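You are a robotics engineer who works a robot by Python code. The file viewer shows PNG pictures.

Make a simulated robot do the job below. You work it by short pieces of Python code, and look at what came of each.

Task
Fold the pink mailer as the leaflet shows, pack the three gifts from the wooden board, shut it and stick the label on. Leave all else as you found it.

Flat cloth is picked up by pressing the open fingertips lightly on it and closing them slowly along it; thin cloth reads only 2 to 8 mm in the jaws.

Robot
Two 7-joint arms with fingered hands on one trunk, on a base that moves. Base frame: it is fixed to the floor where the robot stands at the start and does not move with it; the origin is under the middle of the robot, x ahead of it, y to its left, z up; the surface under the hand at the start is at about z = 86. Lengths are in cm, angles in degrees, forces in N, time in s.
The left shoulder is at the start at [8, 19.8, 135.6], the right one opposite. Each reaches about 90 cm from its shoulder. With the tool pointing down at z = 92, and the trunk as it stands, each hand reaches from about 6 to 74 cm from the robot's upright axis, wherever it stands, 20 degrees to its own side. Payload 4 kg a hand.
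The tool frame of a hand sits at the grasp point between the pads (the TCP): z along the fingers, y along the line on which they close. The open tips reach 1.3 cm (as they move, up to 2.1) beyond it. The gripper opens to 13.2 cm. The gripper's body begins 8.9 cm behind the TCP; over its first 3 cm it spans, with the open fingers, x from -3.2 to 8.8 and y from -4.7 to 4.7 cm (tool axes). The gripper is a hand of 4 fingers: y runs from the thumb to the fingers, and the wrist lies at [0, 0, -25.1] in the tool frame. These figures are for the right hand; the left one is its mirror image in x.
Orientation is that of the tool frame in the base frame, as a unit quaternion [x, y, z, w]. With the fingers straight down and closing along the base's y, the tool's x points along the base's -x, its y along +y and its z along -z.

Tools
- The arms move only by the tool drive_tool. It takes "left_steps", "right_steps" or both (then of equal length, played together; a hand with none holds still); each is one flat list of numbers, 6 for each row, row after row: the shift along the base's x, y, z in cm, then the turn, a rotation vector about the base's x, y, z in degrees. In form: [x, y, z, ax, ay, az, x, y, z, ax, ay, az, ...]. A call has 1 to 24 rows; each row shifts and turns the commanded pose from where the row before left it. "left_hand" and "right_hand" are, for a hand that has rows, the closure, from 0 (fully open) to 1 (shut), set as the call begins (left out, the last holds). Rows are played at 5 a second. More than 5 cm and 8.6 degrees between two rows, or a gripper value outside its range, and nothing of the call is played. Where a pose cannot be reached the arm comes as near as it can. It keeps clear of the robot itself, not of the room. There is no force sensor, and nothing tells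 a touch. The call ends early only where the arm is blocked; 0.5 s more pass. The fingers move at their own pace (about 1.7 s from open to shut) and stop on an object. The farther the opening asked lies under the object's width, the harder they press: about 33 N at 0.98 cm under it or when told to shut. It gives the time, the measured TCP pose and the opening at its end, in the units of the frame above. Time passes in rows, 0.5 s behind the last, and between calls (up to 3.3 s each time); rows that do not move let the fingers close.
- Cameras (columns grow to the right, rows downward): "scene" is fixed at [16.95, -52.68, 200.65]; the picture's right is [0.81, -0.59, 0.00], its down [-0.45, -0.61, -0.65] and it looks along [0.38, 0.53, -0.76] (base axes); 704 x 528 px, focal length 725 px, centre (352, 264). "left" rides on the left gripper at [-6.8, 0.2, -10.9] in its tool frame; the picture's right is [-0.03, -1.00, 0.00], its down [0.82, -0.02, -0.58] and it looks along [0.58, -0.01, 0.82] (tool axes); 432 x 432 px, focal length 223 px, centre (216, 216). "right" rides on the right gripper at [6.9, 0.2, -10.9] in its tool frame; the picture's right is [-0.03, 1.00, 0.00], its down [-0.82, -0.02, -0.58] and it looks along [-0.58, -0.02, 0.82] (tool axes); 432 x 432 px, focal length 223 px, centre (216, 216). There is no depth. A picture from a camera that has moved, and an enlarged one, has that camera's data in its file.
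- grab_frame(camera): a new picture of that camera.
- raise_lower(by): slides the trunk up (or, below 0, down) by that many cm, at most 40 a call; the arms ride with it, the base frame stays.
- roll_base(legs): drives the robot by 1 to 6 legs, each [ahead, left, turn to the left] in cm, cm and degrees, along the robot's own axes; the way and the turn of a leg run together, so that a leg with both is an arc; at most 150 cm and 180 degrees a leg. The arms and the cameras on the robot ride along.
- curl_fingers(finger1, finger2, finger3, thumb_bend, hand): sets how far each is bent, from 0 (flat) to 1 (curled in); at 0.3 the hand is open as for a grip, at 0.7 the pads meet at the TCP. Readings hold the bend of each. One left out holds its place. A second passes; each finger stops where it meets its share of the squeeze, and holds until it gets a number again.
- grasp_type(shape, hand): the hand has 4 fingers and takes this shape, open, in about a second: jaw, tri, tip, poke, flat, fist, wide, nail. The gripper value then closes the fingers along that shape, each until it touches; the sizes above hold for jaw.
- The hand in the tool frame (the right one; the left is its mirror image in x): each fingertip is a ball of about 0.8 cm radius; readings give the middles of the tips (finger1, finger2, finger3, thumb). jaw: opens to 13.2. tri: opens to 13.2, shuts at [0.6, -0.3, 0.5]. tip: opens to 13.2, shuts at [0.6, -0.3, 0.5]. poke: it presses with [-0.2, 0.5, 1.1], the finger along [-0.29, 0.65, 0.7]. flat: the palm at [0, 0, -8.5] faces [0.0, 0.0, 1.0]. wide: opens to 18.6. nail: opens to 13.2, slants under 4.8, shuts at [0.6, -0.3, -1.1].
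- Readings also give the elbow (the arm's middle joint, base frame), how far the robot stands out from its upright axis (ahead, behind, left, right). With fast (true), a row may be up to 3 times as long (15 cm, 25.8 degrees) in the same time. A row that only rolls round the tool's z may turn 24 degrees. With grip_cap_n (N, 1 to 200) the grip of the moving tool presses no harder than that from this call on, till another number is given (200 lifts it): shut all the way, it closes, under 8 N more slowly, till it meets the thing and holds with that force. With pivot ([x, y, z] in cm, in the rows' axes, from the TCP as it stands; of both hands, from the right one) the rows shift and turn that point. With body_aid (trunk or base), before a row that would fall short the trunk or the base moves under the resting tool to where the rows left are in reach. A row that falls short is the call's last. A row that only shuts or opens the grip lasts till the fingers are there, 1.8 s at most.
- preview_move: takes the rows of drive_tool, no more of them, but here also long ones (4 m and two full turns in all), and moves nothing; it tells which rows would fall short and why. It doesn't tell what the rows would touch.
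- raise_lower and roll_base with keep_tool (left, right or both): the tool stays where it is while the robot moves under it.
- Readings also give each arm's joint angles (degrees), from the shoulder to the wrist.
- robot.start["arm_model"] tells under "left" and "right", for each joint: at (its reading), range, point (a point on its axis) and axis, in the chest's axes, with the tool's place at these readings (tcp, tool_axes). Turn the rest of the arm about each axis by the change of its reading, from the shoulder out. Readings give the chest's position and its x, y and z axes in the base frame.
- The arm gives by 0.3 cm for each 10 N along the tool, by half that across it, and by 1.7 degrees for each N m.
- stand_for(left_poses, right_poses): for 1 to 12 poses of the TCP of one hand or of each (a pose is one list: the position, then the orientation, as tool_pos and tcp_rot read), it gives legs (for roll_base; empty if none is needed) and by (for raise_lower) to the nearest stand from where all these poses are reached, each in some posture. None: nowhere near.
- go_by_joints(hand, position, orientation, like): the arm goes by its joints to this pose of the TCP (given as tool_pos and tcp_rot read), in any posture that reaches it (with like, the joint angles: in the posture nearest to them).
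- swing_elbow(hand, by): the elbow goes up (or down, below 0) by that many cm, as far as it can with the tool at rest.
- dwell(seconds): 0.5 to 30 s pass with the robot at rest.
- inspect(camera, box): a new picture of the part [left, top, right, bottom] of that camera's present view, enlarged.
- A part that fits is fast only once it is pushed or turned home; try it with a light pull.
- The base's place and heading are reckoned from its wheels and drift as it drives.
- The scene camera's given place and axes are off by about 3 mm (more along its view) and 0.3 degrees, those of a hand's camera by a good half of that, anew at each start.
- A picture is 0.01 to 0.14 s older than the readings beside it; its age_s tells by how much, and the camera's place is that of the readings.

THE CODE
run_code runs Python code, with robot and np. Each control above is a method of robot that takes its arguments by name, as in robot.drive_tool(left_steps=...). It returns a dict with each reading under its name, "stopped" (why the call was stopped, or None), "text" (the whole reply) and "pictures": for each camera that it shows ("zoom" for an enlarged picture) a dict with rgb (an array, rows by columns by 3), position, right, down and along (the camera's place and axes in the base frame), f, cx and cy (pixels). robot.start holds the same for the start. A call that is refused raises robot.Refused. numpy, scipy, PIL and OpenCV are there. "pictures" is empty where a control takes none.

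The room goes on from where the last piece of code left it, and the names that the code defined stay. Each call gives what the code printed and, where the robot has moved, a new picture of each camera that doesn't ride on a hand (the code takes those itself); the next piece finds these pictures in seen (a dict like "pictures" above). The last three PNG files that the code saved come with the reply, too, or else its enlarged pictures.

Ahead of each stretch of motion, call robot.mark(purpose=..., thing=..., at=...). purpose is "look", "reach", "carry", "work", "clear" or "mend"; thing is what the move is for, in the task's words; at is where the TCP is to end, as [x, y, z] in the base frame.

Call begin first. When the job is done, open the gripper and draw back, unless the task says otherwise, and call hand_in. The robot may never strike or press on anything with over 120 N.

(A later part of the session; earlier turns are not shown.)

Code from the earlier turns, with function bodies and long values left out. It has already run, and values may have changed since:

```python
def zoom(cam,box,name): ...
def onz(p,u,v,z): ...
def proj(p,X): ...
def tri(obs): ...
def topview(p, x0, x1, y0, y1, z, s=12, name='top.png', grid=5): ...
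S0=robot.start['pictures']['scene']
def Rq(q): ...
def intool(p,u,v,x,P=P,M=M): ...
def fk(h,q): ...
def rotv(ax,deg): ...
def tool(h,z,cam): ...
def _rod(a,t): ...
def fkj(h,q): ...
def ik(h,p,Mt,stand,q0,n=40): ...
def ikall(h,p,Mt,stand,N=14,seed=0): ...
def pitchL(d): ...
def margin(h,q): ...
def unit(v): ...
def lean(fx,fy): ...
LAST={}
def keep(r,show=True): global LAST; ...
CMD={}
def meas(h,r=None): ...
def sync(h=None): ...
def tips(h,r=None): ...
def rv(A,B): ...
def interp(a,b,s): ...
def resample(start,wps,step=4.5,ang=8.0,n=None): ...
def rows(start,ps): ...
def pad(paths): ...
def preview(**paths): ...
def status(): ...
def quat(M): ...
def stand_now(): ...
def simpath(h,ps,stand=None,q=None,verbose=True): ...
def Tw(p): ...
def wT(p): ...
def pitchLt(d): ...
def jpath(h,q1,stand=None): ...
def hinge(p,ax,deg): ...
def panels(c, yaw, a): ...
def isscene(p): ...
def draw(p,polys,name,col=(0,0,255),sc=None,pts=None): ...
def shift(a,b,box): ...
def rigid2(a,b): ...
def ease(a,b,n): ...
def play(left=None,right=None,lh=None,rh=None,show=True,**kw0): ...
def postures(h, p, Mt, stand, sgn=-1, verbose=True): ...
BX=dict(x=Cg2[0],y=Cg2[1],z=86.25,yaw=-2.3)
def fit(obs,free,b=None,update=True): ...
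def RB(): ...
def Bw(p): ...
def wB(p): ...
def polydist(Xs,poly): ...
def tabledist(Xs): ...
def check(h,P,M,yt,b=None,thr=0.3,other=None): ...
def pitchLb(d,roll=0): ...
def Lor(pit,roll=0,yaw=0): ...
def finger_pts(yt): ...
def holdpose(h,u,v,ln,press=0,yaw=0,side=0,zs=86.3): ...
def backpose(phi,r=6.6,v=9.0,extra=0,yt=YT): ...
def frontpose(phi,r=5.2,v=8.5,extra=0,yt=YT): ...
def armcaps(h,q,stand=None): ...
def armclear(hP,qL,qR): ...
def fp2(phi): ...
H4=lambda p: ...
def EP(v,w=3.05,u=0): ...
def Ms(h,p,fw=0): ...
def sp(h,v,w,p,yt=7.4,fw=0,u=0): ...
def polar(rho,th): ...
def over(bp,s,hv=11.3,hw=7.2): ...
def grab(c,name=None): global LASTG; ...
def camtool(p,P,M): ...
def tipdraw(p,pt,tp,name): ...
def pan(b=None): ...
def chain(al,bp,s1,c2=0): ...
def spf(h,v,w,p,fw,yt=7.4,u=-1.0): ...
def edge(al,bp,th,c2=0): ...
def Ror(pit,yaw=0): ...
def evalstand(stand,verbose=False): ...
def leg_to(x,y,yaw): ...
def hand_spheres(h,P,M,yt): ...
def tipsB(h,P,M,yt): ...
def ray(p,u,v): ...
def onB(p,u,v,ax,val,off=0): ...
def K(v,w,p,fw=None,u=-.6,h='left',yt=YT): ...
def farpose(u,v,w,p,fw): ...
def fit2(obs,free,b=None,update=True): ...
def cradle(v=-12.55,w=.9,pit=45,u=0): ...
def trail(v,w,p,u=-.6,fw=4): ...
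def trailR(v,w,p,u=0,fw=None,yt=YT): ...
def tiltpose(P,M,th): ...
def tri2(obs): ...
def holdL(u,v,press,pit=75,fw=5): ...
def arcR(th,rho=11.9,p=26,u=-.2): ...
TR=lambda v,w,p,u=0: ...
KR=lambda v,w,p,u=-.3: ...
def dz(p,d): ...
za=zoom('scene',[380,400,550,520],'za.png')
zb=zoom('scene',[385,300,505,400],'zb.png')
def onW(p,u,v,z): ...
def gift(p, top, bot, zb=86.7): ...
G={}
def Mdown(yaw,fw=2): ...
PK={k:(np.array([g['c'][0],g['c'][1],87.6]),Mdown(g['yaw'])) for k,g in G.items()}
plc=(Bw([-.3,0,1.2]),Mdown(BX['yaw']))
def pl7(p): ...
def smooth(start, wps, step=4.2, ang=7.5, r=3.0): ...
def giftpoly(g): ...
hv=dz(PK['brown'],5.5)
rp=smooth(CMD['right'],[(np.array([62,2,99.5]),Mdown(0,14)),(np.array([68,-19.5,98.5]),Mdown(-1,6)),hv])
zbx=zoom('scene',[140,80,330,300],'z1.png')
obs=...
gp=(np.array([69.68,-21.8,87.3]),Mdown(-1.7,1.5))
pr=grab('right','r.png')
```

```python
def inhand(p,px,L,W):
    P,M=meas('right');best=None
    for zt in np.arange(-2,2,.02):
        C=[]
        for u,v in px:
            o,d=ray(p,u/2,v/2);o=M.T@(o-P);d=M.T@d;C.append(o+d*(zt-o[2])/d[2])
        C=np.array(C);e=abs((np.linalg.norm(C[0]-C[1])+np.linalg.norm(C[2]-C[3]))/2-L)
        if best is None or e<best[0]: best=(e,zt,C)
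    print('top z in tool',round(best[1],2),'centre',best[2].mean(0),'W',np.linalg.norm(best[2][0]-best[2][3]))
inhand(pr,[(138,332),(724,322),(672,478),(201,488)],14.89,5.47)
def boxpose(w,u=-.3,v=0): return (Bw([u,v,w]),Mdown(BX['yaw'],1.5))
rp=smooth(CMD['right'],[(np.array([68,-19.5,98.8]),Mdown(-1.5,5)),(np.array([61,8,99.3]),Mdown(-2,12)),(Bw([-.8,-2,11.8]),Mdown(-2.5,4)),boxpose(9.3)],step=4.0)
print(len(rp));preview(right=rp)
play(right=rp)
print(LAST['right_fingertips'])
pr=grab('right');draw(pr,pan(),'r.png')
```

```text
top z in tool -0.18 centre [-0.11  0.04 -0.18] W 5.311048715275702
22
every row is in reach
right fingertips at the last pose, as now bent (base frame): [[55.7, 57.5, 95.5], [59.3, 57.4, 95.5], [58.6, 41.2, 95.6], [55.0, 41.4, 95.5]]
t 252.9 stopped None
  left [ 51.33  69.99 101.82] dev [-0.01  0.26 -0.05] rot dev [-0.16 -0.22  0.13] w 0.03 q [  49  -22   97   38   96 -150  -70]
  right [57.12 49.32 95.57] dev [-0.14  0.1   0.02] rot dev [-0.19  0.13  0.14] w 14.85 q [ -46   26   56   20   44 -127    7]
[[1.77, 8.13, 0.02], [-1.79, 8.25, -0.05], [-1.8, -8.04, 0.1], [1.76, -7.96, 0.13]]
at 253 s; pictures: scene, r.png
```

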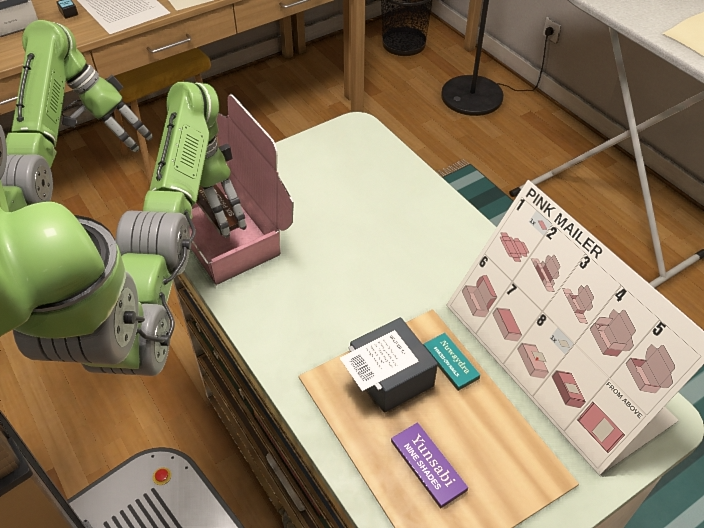

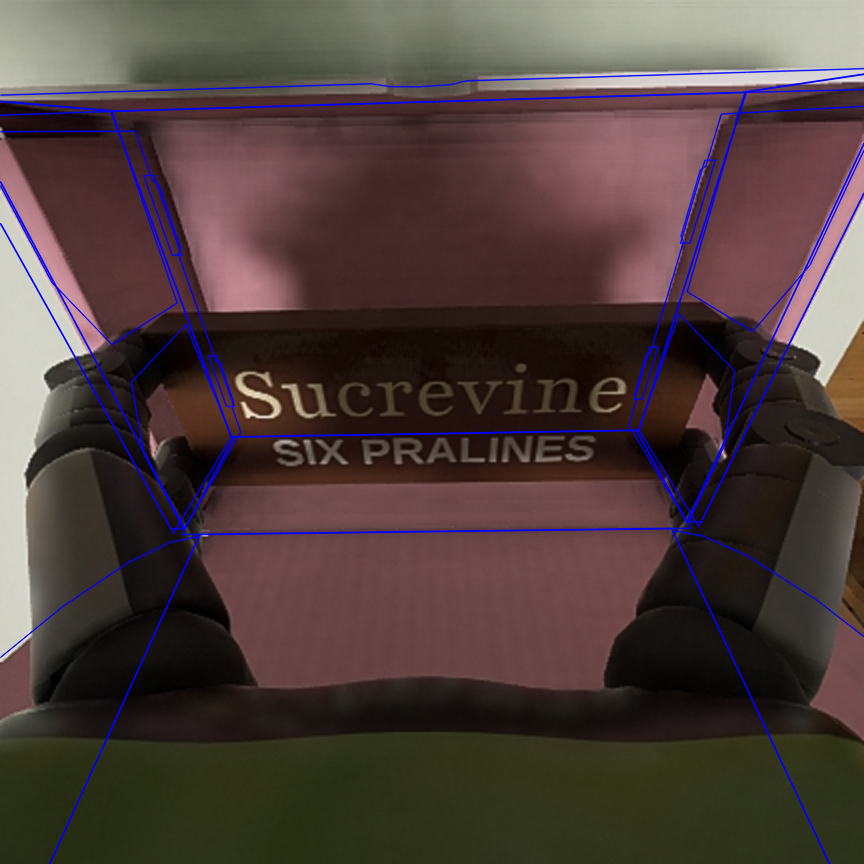

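```python
BX['y']+=.25
pp=boxpose(1.05,u=.1)
play(right=ease(CMD['right'],pp,7))
robot.mark(purpose='clear',thing='brown gift',at=[float(x) for x in boxpose(10)[0]])
play(right=[pp]*2,rh=0.11,show=False);print(LAST['right_fingertips'])
pr0=grab('right','r0.png')
play(right=ease(pp,boxpose(9.5,u=-.4),6))
pr=grab('right');draw(pr,pan(),'r.png')
```

```text
t 254.8 stopped None
  left [ 51.34  70.   101.81] dev [ 0.    0.27 -0.06] rot dev [-0.16 -0.22  0.13] w 0.03 q [  49  -22   97   38   96 -150  -70]
  right [57.68 49.68 87.23] dev [ 0.02  0.23 -0.07] rot dev [-0.19  0.13  0.14] w 14.94 q [ -45   28   43   22   36 -112   -1]
[[1.81, 8.98, -0.58], [-1.77, 9.1, -0.58], [-1.83, -9.0, -0.52], [1.84, -9.15, -0.65]]
t 257.7 stopped None
  left [ 51.33  69.99 101.81] dev [-0.01  0.26 -0.06] rot dev [-0.16 -0.22  0.13] w 0.03 q [  49  -22   97   38   96 -151  -70]
  right [57.   49.64 95.64] dev [-0.16  0.17 -0.11] rot dev [-0.19  0.13  0.14] w 16.5 q [ -46   26   56   20   44 -127    8]
at 258 s; pictures: scene, r0.png, r.png
```

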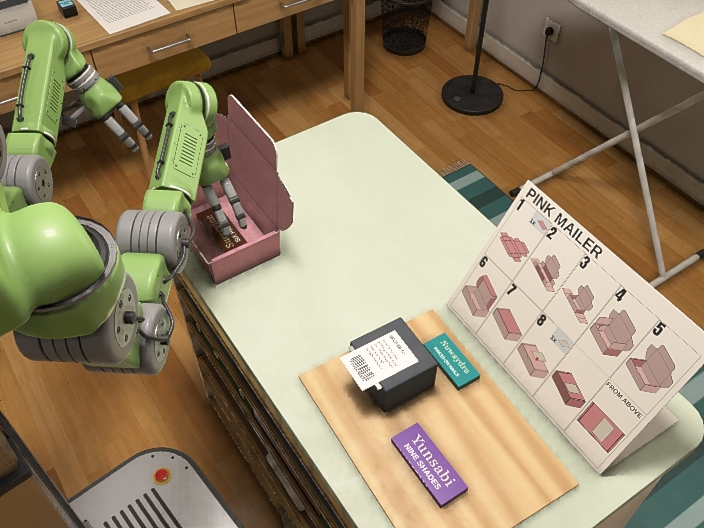

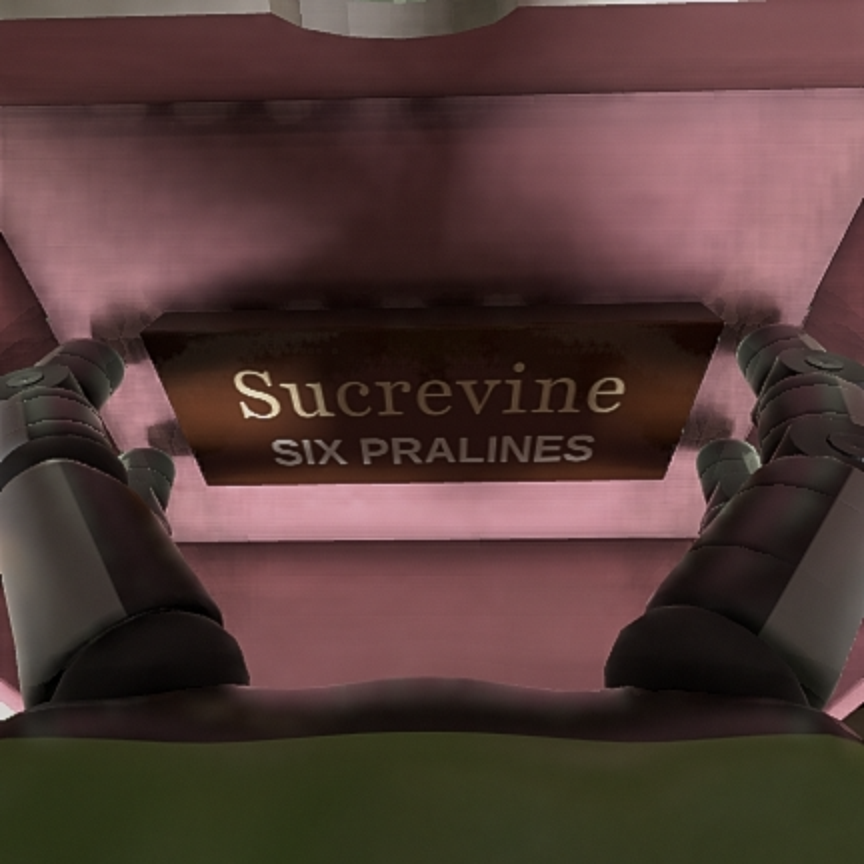

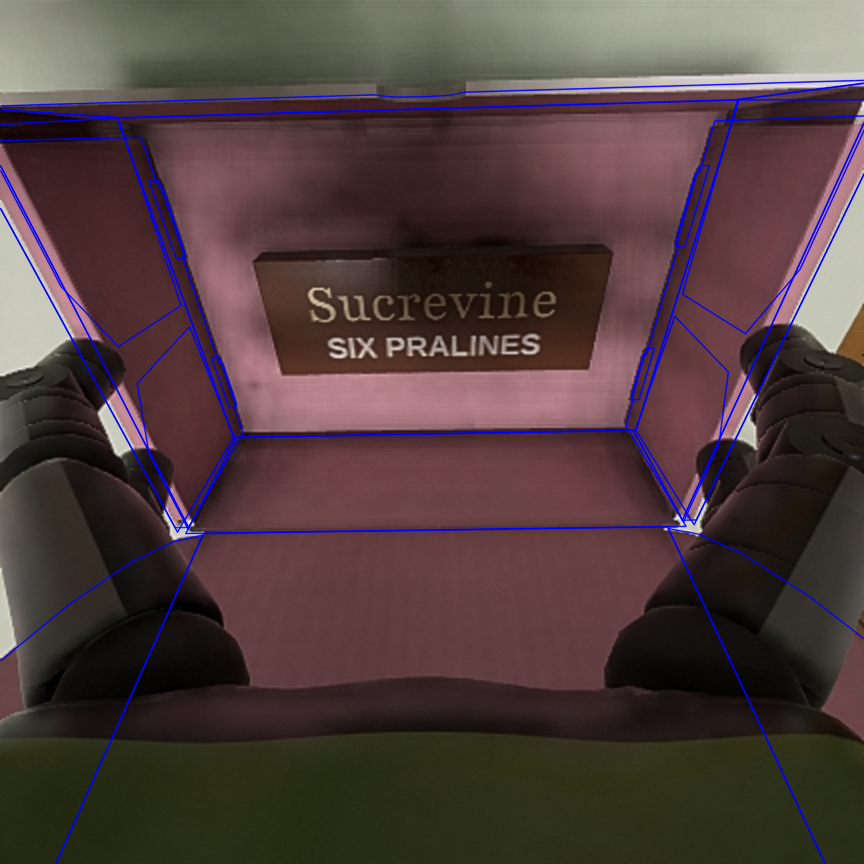

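```python
gp=(np.array([59.2,-17.4,87.4]),Mdown(-3.4,1.5))
robot.mark(purpose='reach',thing='purple gift',at=[float(x) for x in gp[0]])
rp=smooth(CMD['right'],[(Bw([-.8,-2,11.8]),Mdown(-2.5,4)),(np.array([60,10,99.]),Mdown(-2,12)),(np.array([59.3,-16.5,98]),Mdown(-3,6)),dz(gp,5)])
preview(right=rp);play(right=rp)
pr=grab('right');draw(pr,[G['purple']['C']+[.2,.05,-.2]],'r.png')
```

```text
every row is in reach
right fingertips at the last pose, as now bent (base frame): [[57.8, -8.1, 92.9], [61.4, -8.3, 93.0], [60.3, -26.3, 93.0], [56.7, -26.2, 93.0]]
t 262.6 stopped None
  left [ 51.27  69.93 101.83] dev [-0.07  0.2  -0.04] rot dev [-0.13 -0.13 -0.  ] w 0.03 q [  49  -22   96   39   95 -150  -71]
  right [ 59.25 -17.23  92.48] dev [0.05 0.17 0.08] rot dev [-0.18  0.13  0.3 ] w 16.5 q [  38   -6   66   50   56 -141  -65]
at 263 s; pictures: scene, r.png
```

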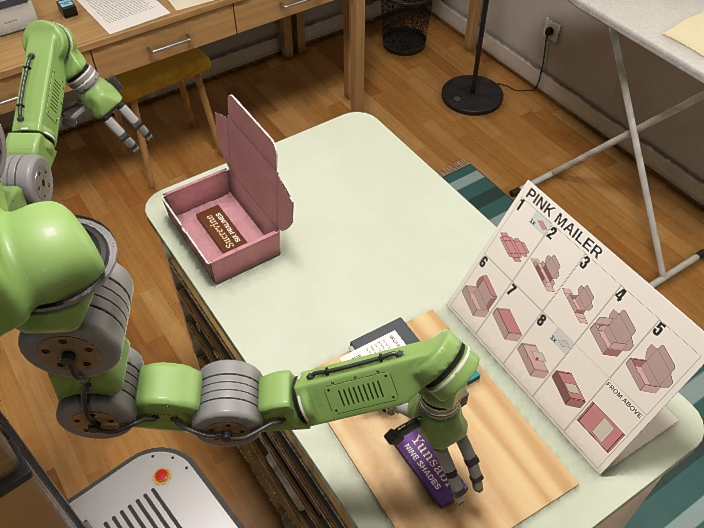

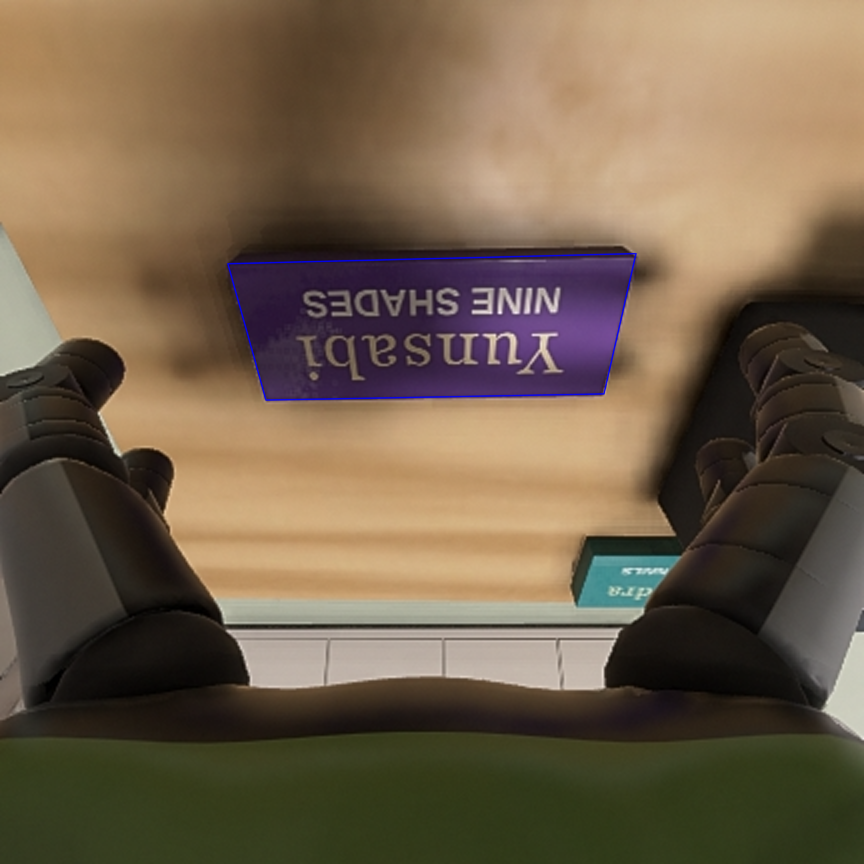

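```python
gp=(np.array([59.15,-17.45,87.55]),Mdown(-3.4,1.5))
play(right=ease(CMD['right'],gp,5),show=False)
play(right=[gp]*4,rh=1.0,grip_cap_n=12)
zpick=meas('right')[0][2];print(LAST['right_fingertips'])
robot.mark(purpose='carry',thing='purple gift',at=[float(x) for x in boxpose(2.6)[0]])
play(right=[dz(gp,.8),dz(gp,2.2),dz(gp,4)])
pr=grab('right','r.png')
```

```text
t 266.0 stopped None
  left [ 51.27  69.96 101.82] dev [-0.07  0.23 -0.05] rot dev [-0.16 -0.22  0.13] w 0.03 q [  49  -22   95   39   95 -150  -71]
  right [ 59.09 -17.29  87.61] dev [-0.06  0.16  0.06] rot dev [-0.08 -0.1   0.19] w 13.63 q [  38   -5   58   53   49 -132  -72]
[[1.81, 7.65, 0.42], [-1.82, 7.51, 0.43], [-1.81, -7.56, 0.37], [1.86, -7.58, 0.33]]
t 267.1 stopped None
  left [ 51.27  69.93 101.83] dev [-0.07  0.2  -0.04] rot dev [-0.16 -0.22  0.13] w 0.03 q [  49  -22   96   39   95 -150  -71]
  right [ 58.65 -17.44  91.71] dev [-0.5   0.01  0.16] rot dev [-0.18  0.13  0.19] w 13.62 q [  38   -6   65   51   54 -139  -66]
at 267 s; pictures: scene, r.png
```

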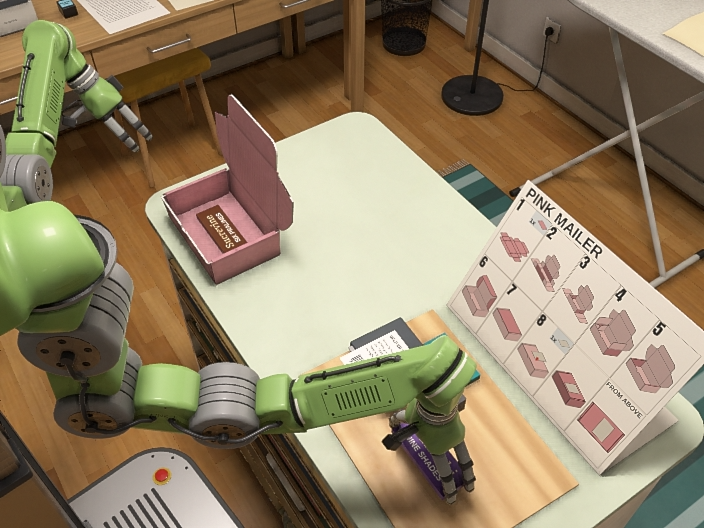

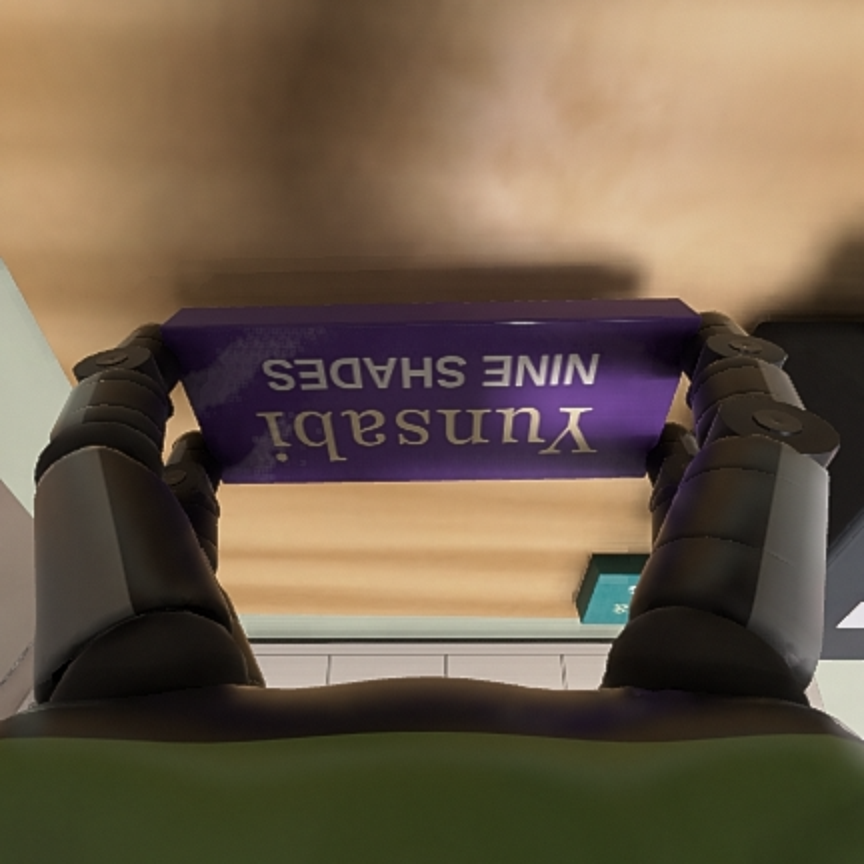

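```python
pp=boxpose(2.55,u=.1,v=0)
rp=smooth(CMD['right'],[(np.array([59.2,-16.5,98.6]),Mdown(-3,6)),(np.array([60,10,99.3]),Mdown(-2,12)),(Bw([-.7,-1.5,11.8]),Mdown(-2.5,4)),boxpose(8.5,u=-.1),pp],step=4.0,r=2.5)
print([np.round(wB(a[0]),1).tolist() for a in rp[-9:]]);preview(right=rp[:24])
play(right=rp)
pr0=grab('right','r0.png')
robot.mark(purpose='clear',thing='purple gift',at=[float(x) for x in boxpose(10)[0]])
play(right=[pp]*2,rh=0.17,show=False)
play(right=ease(pp,boxpose(9.5,u=-.4),5))
pr=grab('right');draw(pr,pan(),'r.png')
```

```text
[[1.8, -20.2, 12.4], [1.2, -16.2, 12.3], [0.7, -12.4, 12.2], [0.2, -8.5, 12.0], [-0.3, -4.5, 11.9], [-0.5, -1.1, 10.7], [-0.1, -0.0, 6.9], [0.1, 0.0, 3.9], [0.1, -0.0, 2.5]]
every row is in reach
right fingertips at the last pose, as now bent (base frame): [[56.0, 57.3, 88.4], [59.6, 57.1, 88.5], [58.9, 41.9, 88.5], [55.4, 42.1, 88.4]]
t 272.0 stopped None
  left [ 51.24  69.98 101.83] dev [-0.1   0.25 -0.04] rot dev [-0.16 -0.22  0.13] w 0.03 q [  49  -22   97   38   96 -150  -70]
  right [57.49 49.78 88.91] dev [-0.17  0.33  0.11] rot dev [-0.3   0.36 -0.09] w 13.37 q [ -46   27   44   23   37 -116    1]
t 275.6 stopped None
  left [ 51.25  69.96 101.83] dev [-0.09  0.23 -0.04] rot dev [-0.16 -0.22  0.13] w 0.03 q [  49  -22   97   38   96 -151  -70]
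  right [57.11 49.59 95.92] dev [-0.05  0.12  0.17] rot dev [-0.19  0.24 -0.09] w 15.55 q [ -46   26   55   22   44 -128    9]
at 276 s; pictures: scene, r0.png, r.png
```

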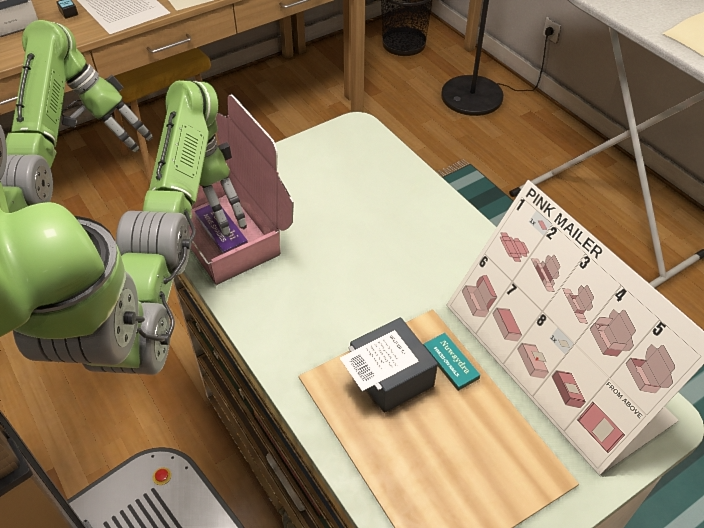

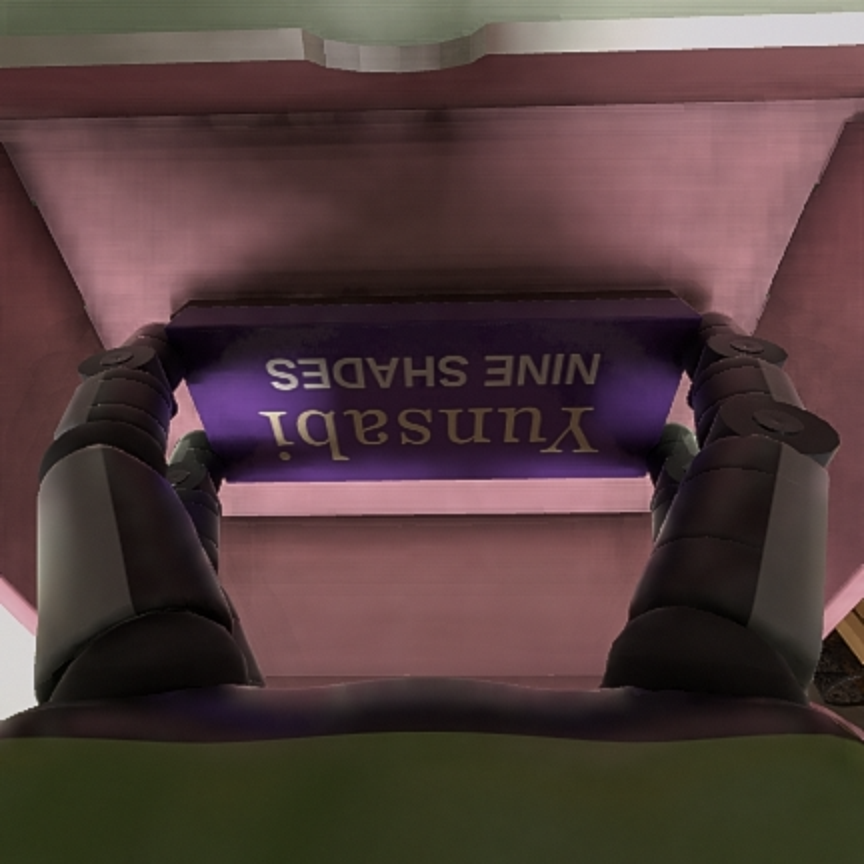

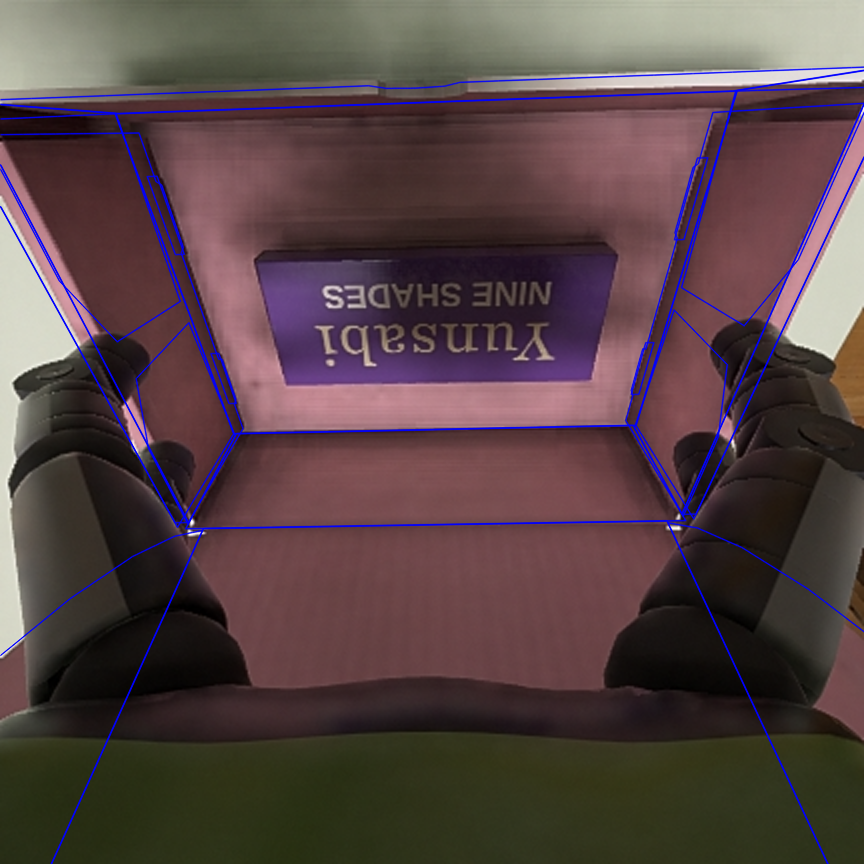

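```python
gp=(np.array([75.6,-4.3,87.85]),Mdown(-4.7,1.5))
robot.mark(purpose='reach',thing='teal gift',at=[float(x) for x in gp[0]])
rp=smooth(CMD['right'],[(Bw([-.8,-2,11.8]),Mdown(-2.5,4)),(np.array([59.5,22,98.5]),Mdown(-3,8)),(np.array([75.2,-3.5,98.0]),Mdown(-4.5,4)),dz(gp,5.5)],r=4)
for a in rp[:10]: print(check('right',*a,10.1,thr=.8),end='|')
preview(right=rp);play(right=rp[:2],show=False);play(right=rp[2:],rh=0.28)
pr=grab('right');draw(pr,[G['teal']['C']+[.2,.1,-.2]],'r.png')
```

```text
||||||||||every row is in reach
right fingertips at the last pose, as now bent (base frame): [[74.3, 4.4, 93.5], [77.9, 4.2, 93.5], [76.5, -12.8, 93.6], [72.9, -12.5, 93.6]]
t 280.7 stopped None
  left [ 51.22  70.02 101.87] dev [-0.12  0.29  0.  ] rot dev [-0.14 -0.24  0.02] w 0.03 q [  49  -22   97   38   96 -151  -70]
  right [75.53 -4.02 93.36] dev [-0.07  0.28  0.01] rot dev [-0.05  0.13 -0.  ] w 13.22 q [  16   25   45   34   47 -130  -50]
at 281 s; pictures: scene, r.png
```

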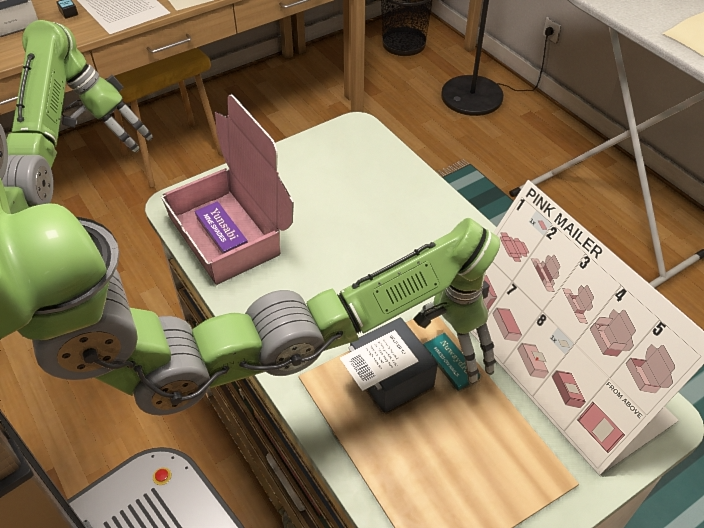

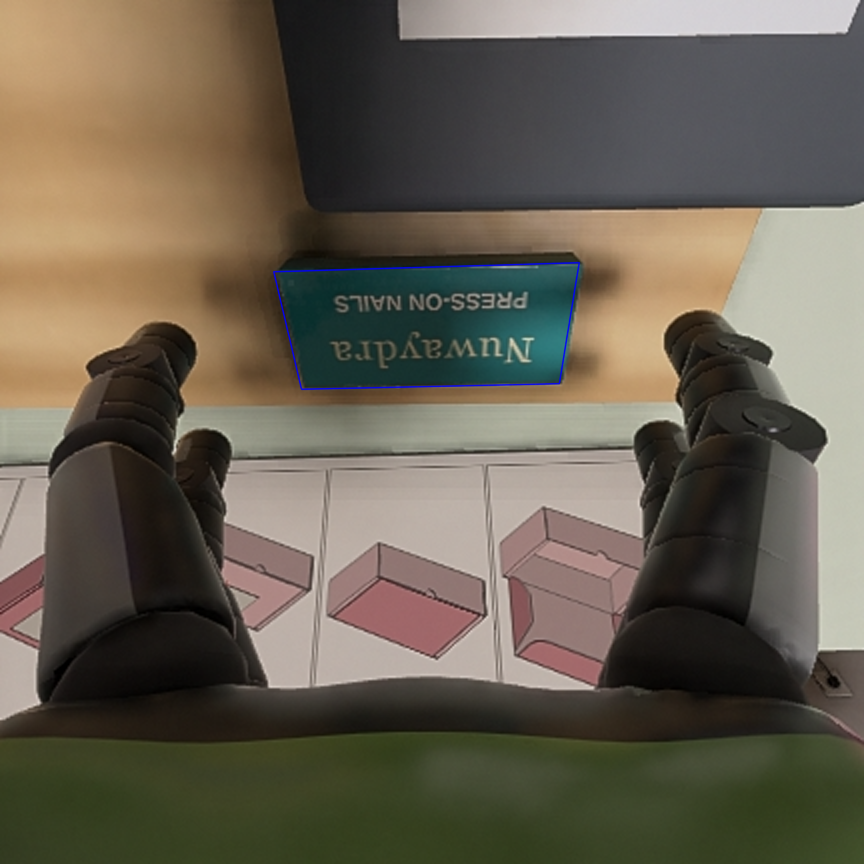

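```python
print('label far corners',tri2([(zb,87,161),(pr,849/2,32/2)]),tri2([(zb,212,323),(pr,400/2,39/2)]))
pteal=pr
gp=(np.array([75.62,-4.35,87.85]),Mdown(-4.7,1.5))
play(right=ease(CMD['right'],gp,5),show=False)
play(right=[gp]*4,rh=1.0,grip_cap_n=12)
zpick=meas('right')[0][2];print(LAST['right_fingertips'])
robot.mark(purpose='carry',thing='teal gift',at=[float(x) for x in boxpose(4.1)[0]])
play(right=[dz(gp,.8),dz(gp,2.2),dz(gp,4)])
pr=grab('right','r.png')
```

```text
label far corners (array([68.22,  3.97, 93.79]), [0.08, 0.08]) (array([67.49, -3.63, 93.72]), [0.01, 0.01])
t 283.4 stopped None
  left [ 51.21  70.04 101.87] dev [-0.13  0.31  0.  ] rot dev [-0.14 -0.24  0.02] w 0.03 q [  49  -22   96   38   96 -151  -70]
  right [75.41 -4.22 87.88] dev [-0.21  0.13  0.03] rot dev [-0.05  0.01 -0.  ] w 10.7 q [  16   26   37   35   41 -120  -56]
[[1.84, 6.14, 0.38], [-1.8, 6.18, 0.55], [-1.79, -6.37, 0.44], [1.72, -6.2, 0.51]]
t 284.4 stopped None
  left [ 51.22  70.03 101.87] dev [-0.12  0.3   0.  ] rot dev [-0.14 -0.24  0.02] w 0.03 q [  49  -22   96   38   96 -151  -70]
  right [75.49 -4.22 92.03] dev [-0.13  0.13  0.18] rot dev [-0.17  0.02  0.11] w 10.49 q [  16   25   44   34   45 -127  -52]
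at 284 s; pictures: scene, r.png
```

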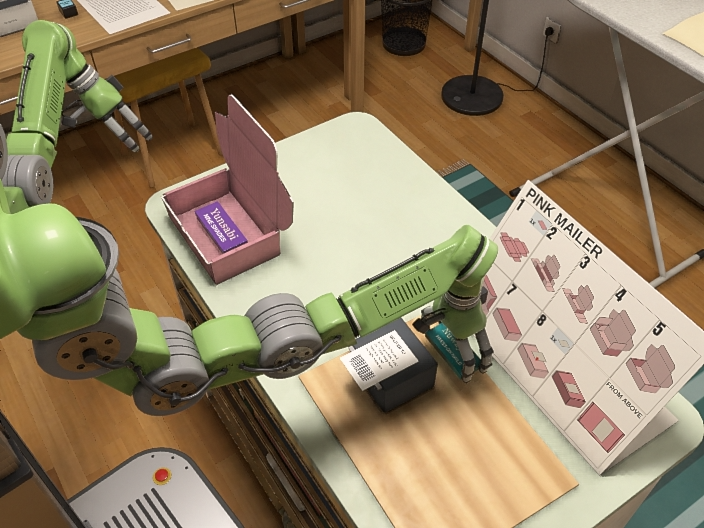

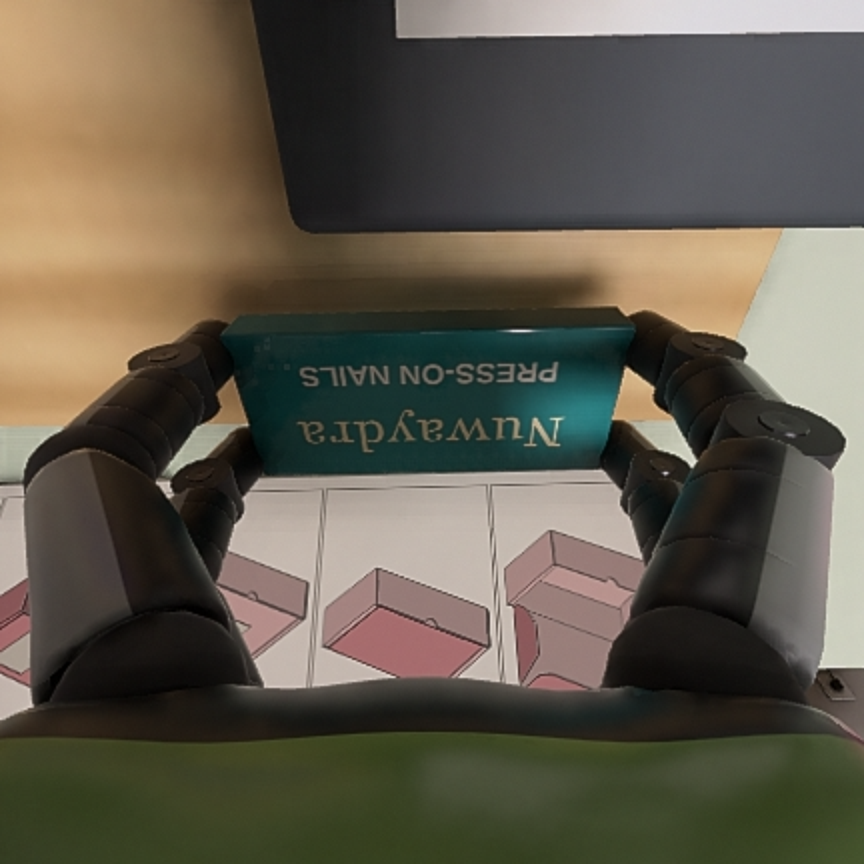

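```python
status()
print(BX)
```

```text
t 284.4 stopped None
  left [ 51.22  70.03 101.87] dev [-0.12  0.3   0.  ] rot dev [-0.14 -0.24  0.02] w 0.03 q [  49  -22   96   38   96 -151  -70]
  right [75.49 -4.22 92.03] dev [-0.13  0.13  0.18] rot dev [-0.17  0.02  0.11] w 10.49 q [  16   25   44   34   45 -127  -52]
{'x': np.float64(57.55818078268514), 'y': np.float64(49.45450845825458), 'z': 86.25, 'yaw': np.float64(-2.662932678392503), 'b': np.float64(87.0756694200459), 'lid': np.float64(-2.9553276358542115), 'ebL': 90, 'ebR': 90, 'oL': 90, 'f': np.float64(86.67762316617411), 'efR': 90, 'efL': 90, 'sL': np.float64(-77.97555565815813), 'iL': np.float64(84.01305270661702), 'beL': 178, 'dsL': 20, 'c2L': 88, 'oR': 90, 'beR': 178, 'c2R': 88}
at 284 s; pictures: none, as the robot has not moved
```

```python
p=grab('scene','s0.png')
pr=grab('right','r0.png')
```

```text
at 284 s; pictures: s0.png, r0.png
```

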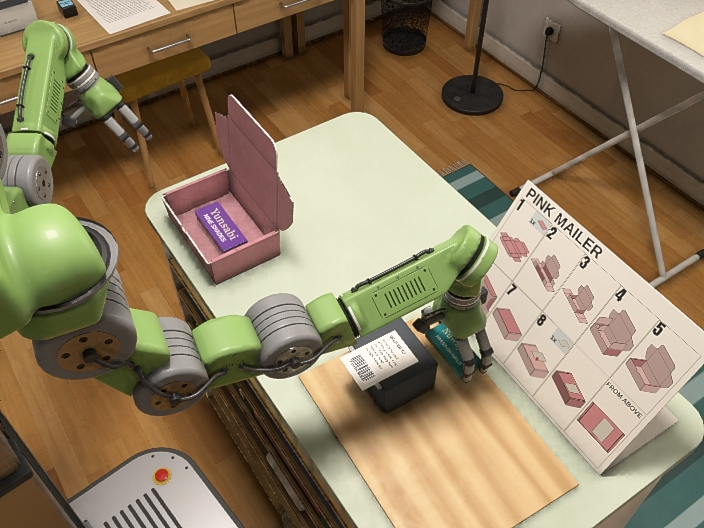

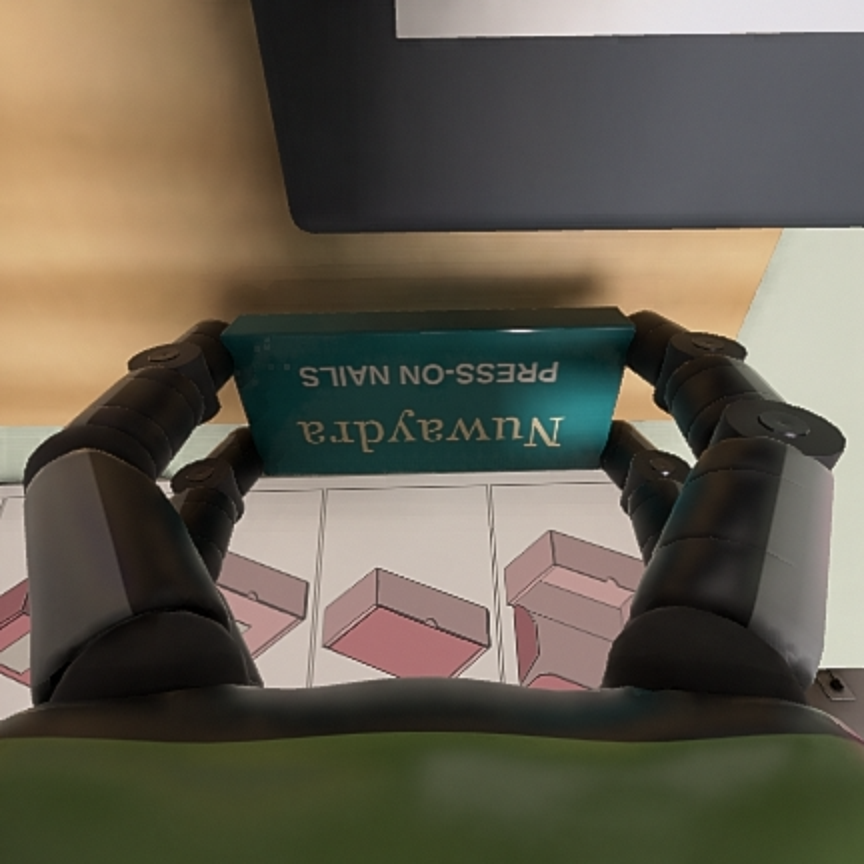

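```python
M0=CMD['right'][1]
wps=[(np.array([74.6,-3.8,98.6]),M0),(np.array([59.5,22,99.3]),Mdown(-3.5,1.5)),(Bw([-.7,-1.5,12.0]),Mdown(BX['yaw'],1.5)),boxpose(8.5,u=-.1)]
path=smooth(CMD['right'],wps,r=3.5)
print(len(path))
for P,M in path: print(np.round(P,1),check('right',P,M,6.0,thr=0.6))
Q=simpath('right',path+[boxpose(4.1,u=.1)])
print(check('right',*boxpose(4.1,u=.1),6.0,thr=1))
```

```text
18
[75.4 -4.2 93.5] 
[74.7 -3.7 97. ] 
[72.9 -0.8 98.7] 
[70.9  2.6 98.8] 
[68.8  6.  98.9] 
[66.8  9.5 99. ] 
[64.9 12.7 99. ] 
[62.9 16.2 99.1] 
[60.9 19.6 99.2] 
[59.5 23.4 99.2] 
[58.9 27.3 99.1] 
[58.6 31.1 98.9] 
[58.1 35.  98.8] 
[57.7 39.  98.6] 
[57.3 43.  98.5] 
[57.  46.9 98. ] 
[57.2 48.9 96.1] 
[57.5 49.5 94.8] 
right max err 0.00 at 8 qmin [ -45  -19   47   20   39 -151  -51] qmax [  17   26   93   42   62 -119   10] end [ -45   26   47   24   39 -119    2] elbow minz 115
at 284 s; pictures: none, as the robot has not moved
```

```python
robot.mark(purpose='carry',thing='teal gift into the mailer',at=[float(x) for x in boxpose(4.1,u=.1)[0]])
play(right=path)
pr=grab('right','r0.png')
draw(pr,pan(),'r1.png')
```

```text
t 289.1 stopped None
  left [ 51.33  70.03 101.84] dev [-0.01  0.3  -0.03] rot dev [-0.14 -0.24  0.02] w 0.03 q [  49  -22   97   38   96 -151  -70]
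  right [57.36 49.5  94.82] dev [-0.1   0.04  0.07] rot dev [-0.31 -0.33 -0.32] w 10.42 q [ -46   26   52   25   44 -128    8]
at 289 s; pictures: scene, r0.png, r1.png
```

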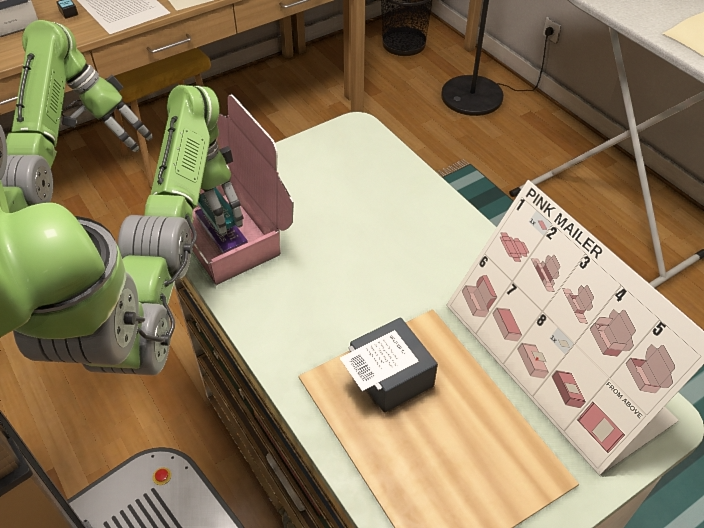

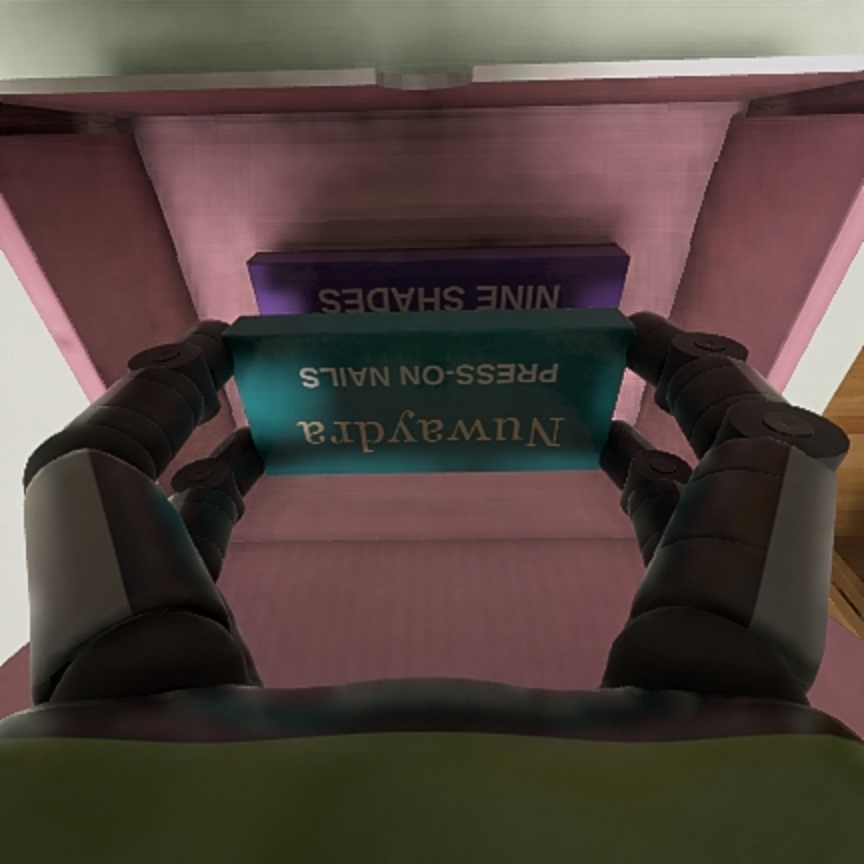

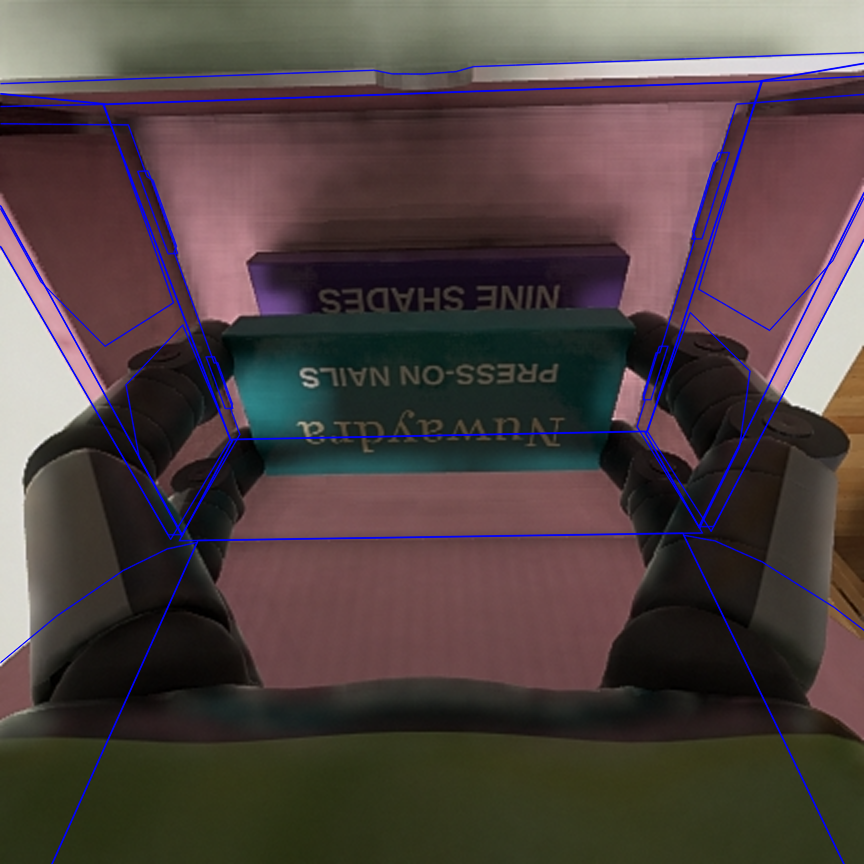

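```python
for u,v in [(248,264),(630,255)]: print('purple top',onB(pr,u/2,v/2,2,2.86))
P,M=meas('right');wt=wB(P)[2]
for u,v in [(223,336),(634,329),(268,473),(602,470)]: print('teal top',onB(pr,u/2,v/2,2,wt-1.4+1.34))
print(G)
```

```text
purple top [-2.7  -6.63  2.86]
purple top [-2.65  7.08  2.86]
teal top [-2.47 -5.45  8.51]
teal top [-2.39  5.27  8.51]
teal top [ 2.37 -5.47  8.51]
teal top [2.5  5.43 8.51]
{'purple': {'c': array([ 58.95, -17.31,  88.02]), 'h': np.float64(1.3200000000000005), 'L': np.float64(13.840220373370027), 'W': np.float64(5.501052679372938), 'yaw': np.float64(-3.286272601284652), 'C': array([[ 56.59, -10.28,  88.02],
       [ 62.1 , -10.52,  88.02],
       [ 61.29, -24.4 ,  88.02],
       [ 55.82, -24.03,  88.02]])}, 'brown': {'c': array([ 69.49, -21.7 ,  88.1 ]), 'h': np.float64(1.4000000000000006), 'L': np.float64(14.89132962270568), 'W': np.float64(5.468596909583213), 'yaw': np.float64(-1.2929711934538648), 'C': array([[ 66.88, -14.17,  88.1 ],
       [ 72.44, -14.34,  88.1 ],
       [ 72.01, -29.24,  88.1 ],
       [ 66.64, -29.04,  88.1 ]])}, 'teal': {'c': array([75.38, -4.21, 88.04]), 'h': np.float64(1.3400000000000005), 'L': np.float64(10.885553129289994), 'W': np.float64(4.92296768556716), 'yaw': np.float64(-4.618510891437458), 'C': array([[73.35,  1.41, 88.04],
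       [78.28,  1.02, 88.04],
       [77.38, -9.83, 88.04],
       [72.5 , -9.44, 88.04]])}}
at 289 s; pictures: none, as the robot has not moved
```

```python
play(right=ease(CMD['right'],boxpose(4.12,u=.1,v=.05),4))
robot.mark(purpose='clear',thing='teal gift',at=[float(x) for x in boxpose(9.8,u=-.4)[0]])
play(right=[CMD['right']]*3,rh=0.3,show=False)
print(LAST['right_width'])
play(right=ease(CMD['right'],boxpose(9.8,u=-.4),3))
pr=grab('right','r0.png')
z=zoom('scene',[130,70,330,300],'z0.png')
```

```text
t 290.4 stopped None
  left [ 51.31  70.01 101.85] dev [-0.03  0.28 -0.02] rot dev [-0.14 -0.24  0.02] w 0.03 q [  49  -22   97   38   96 -151  -70]
  right [57.54 49.65 90.55] dev [-0.12  0.15  0.18] rot dev [-0.2  -0.33 -0.32] w 10.43 q [ -46   27   46   26   40 -120    4]
13.09
t 293.3 stopped None
  left [ 51.33  70.03 101.83] dev [-0.01  0.3  -0.04] rot dev [-0.14 -0.24  0.02] w 0.03 q [  49  -22   97   38   96 -151  -70]
  right [56.94 49.5  96.13] dev [-0.22  0.03  0.08] rot dev [-0.2  -0.33 -0.32] w 13.09 q [ -46   26   56   23   45 -130   10]
at 293 s; pictures: scene, r0.png, z0.png
```

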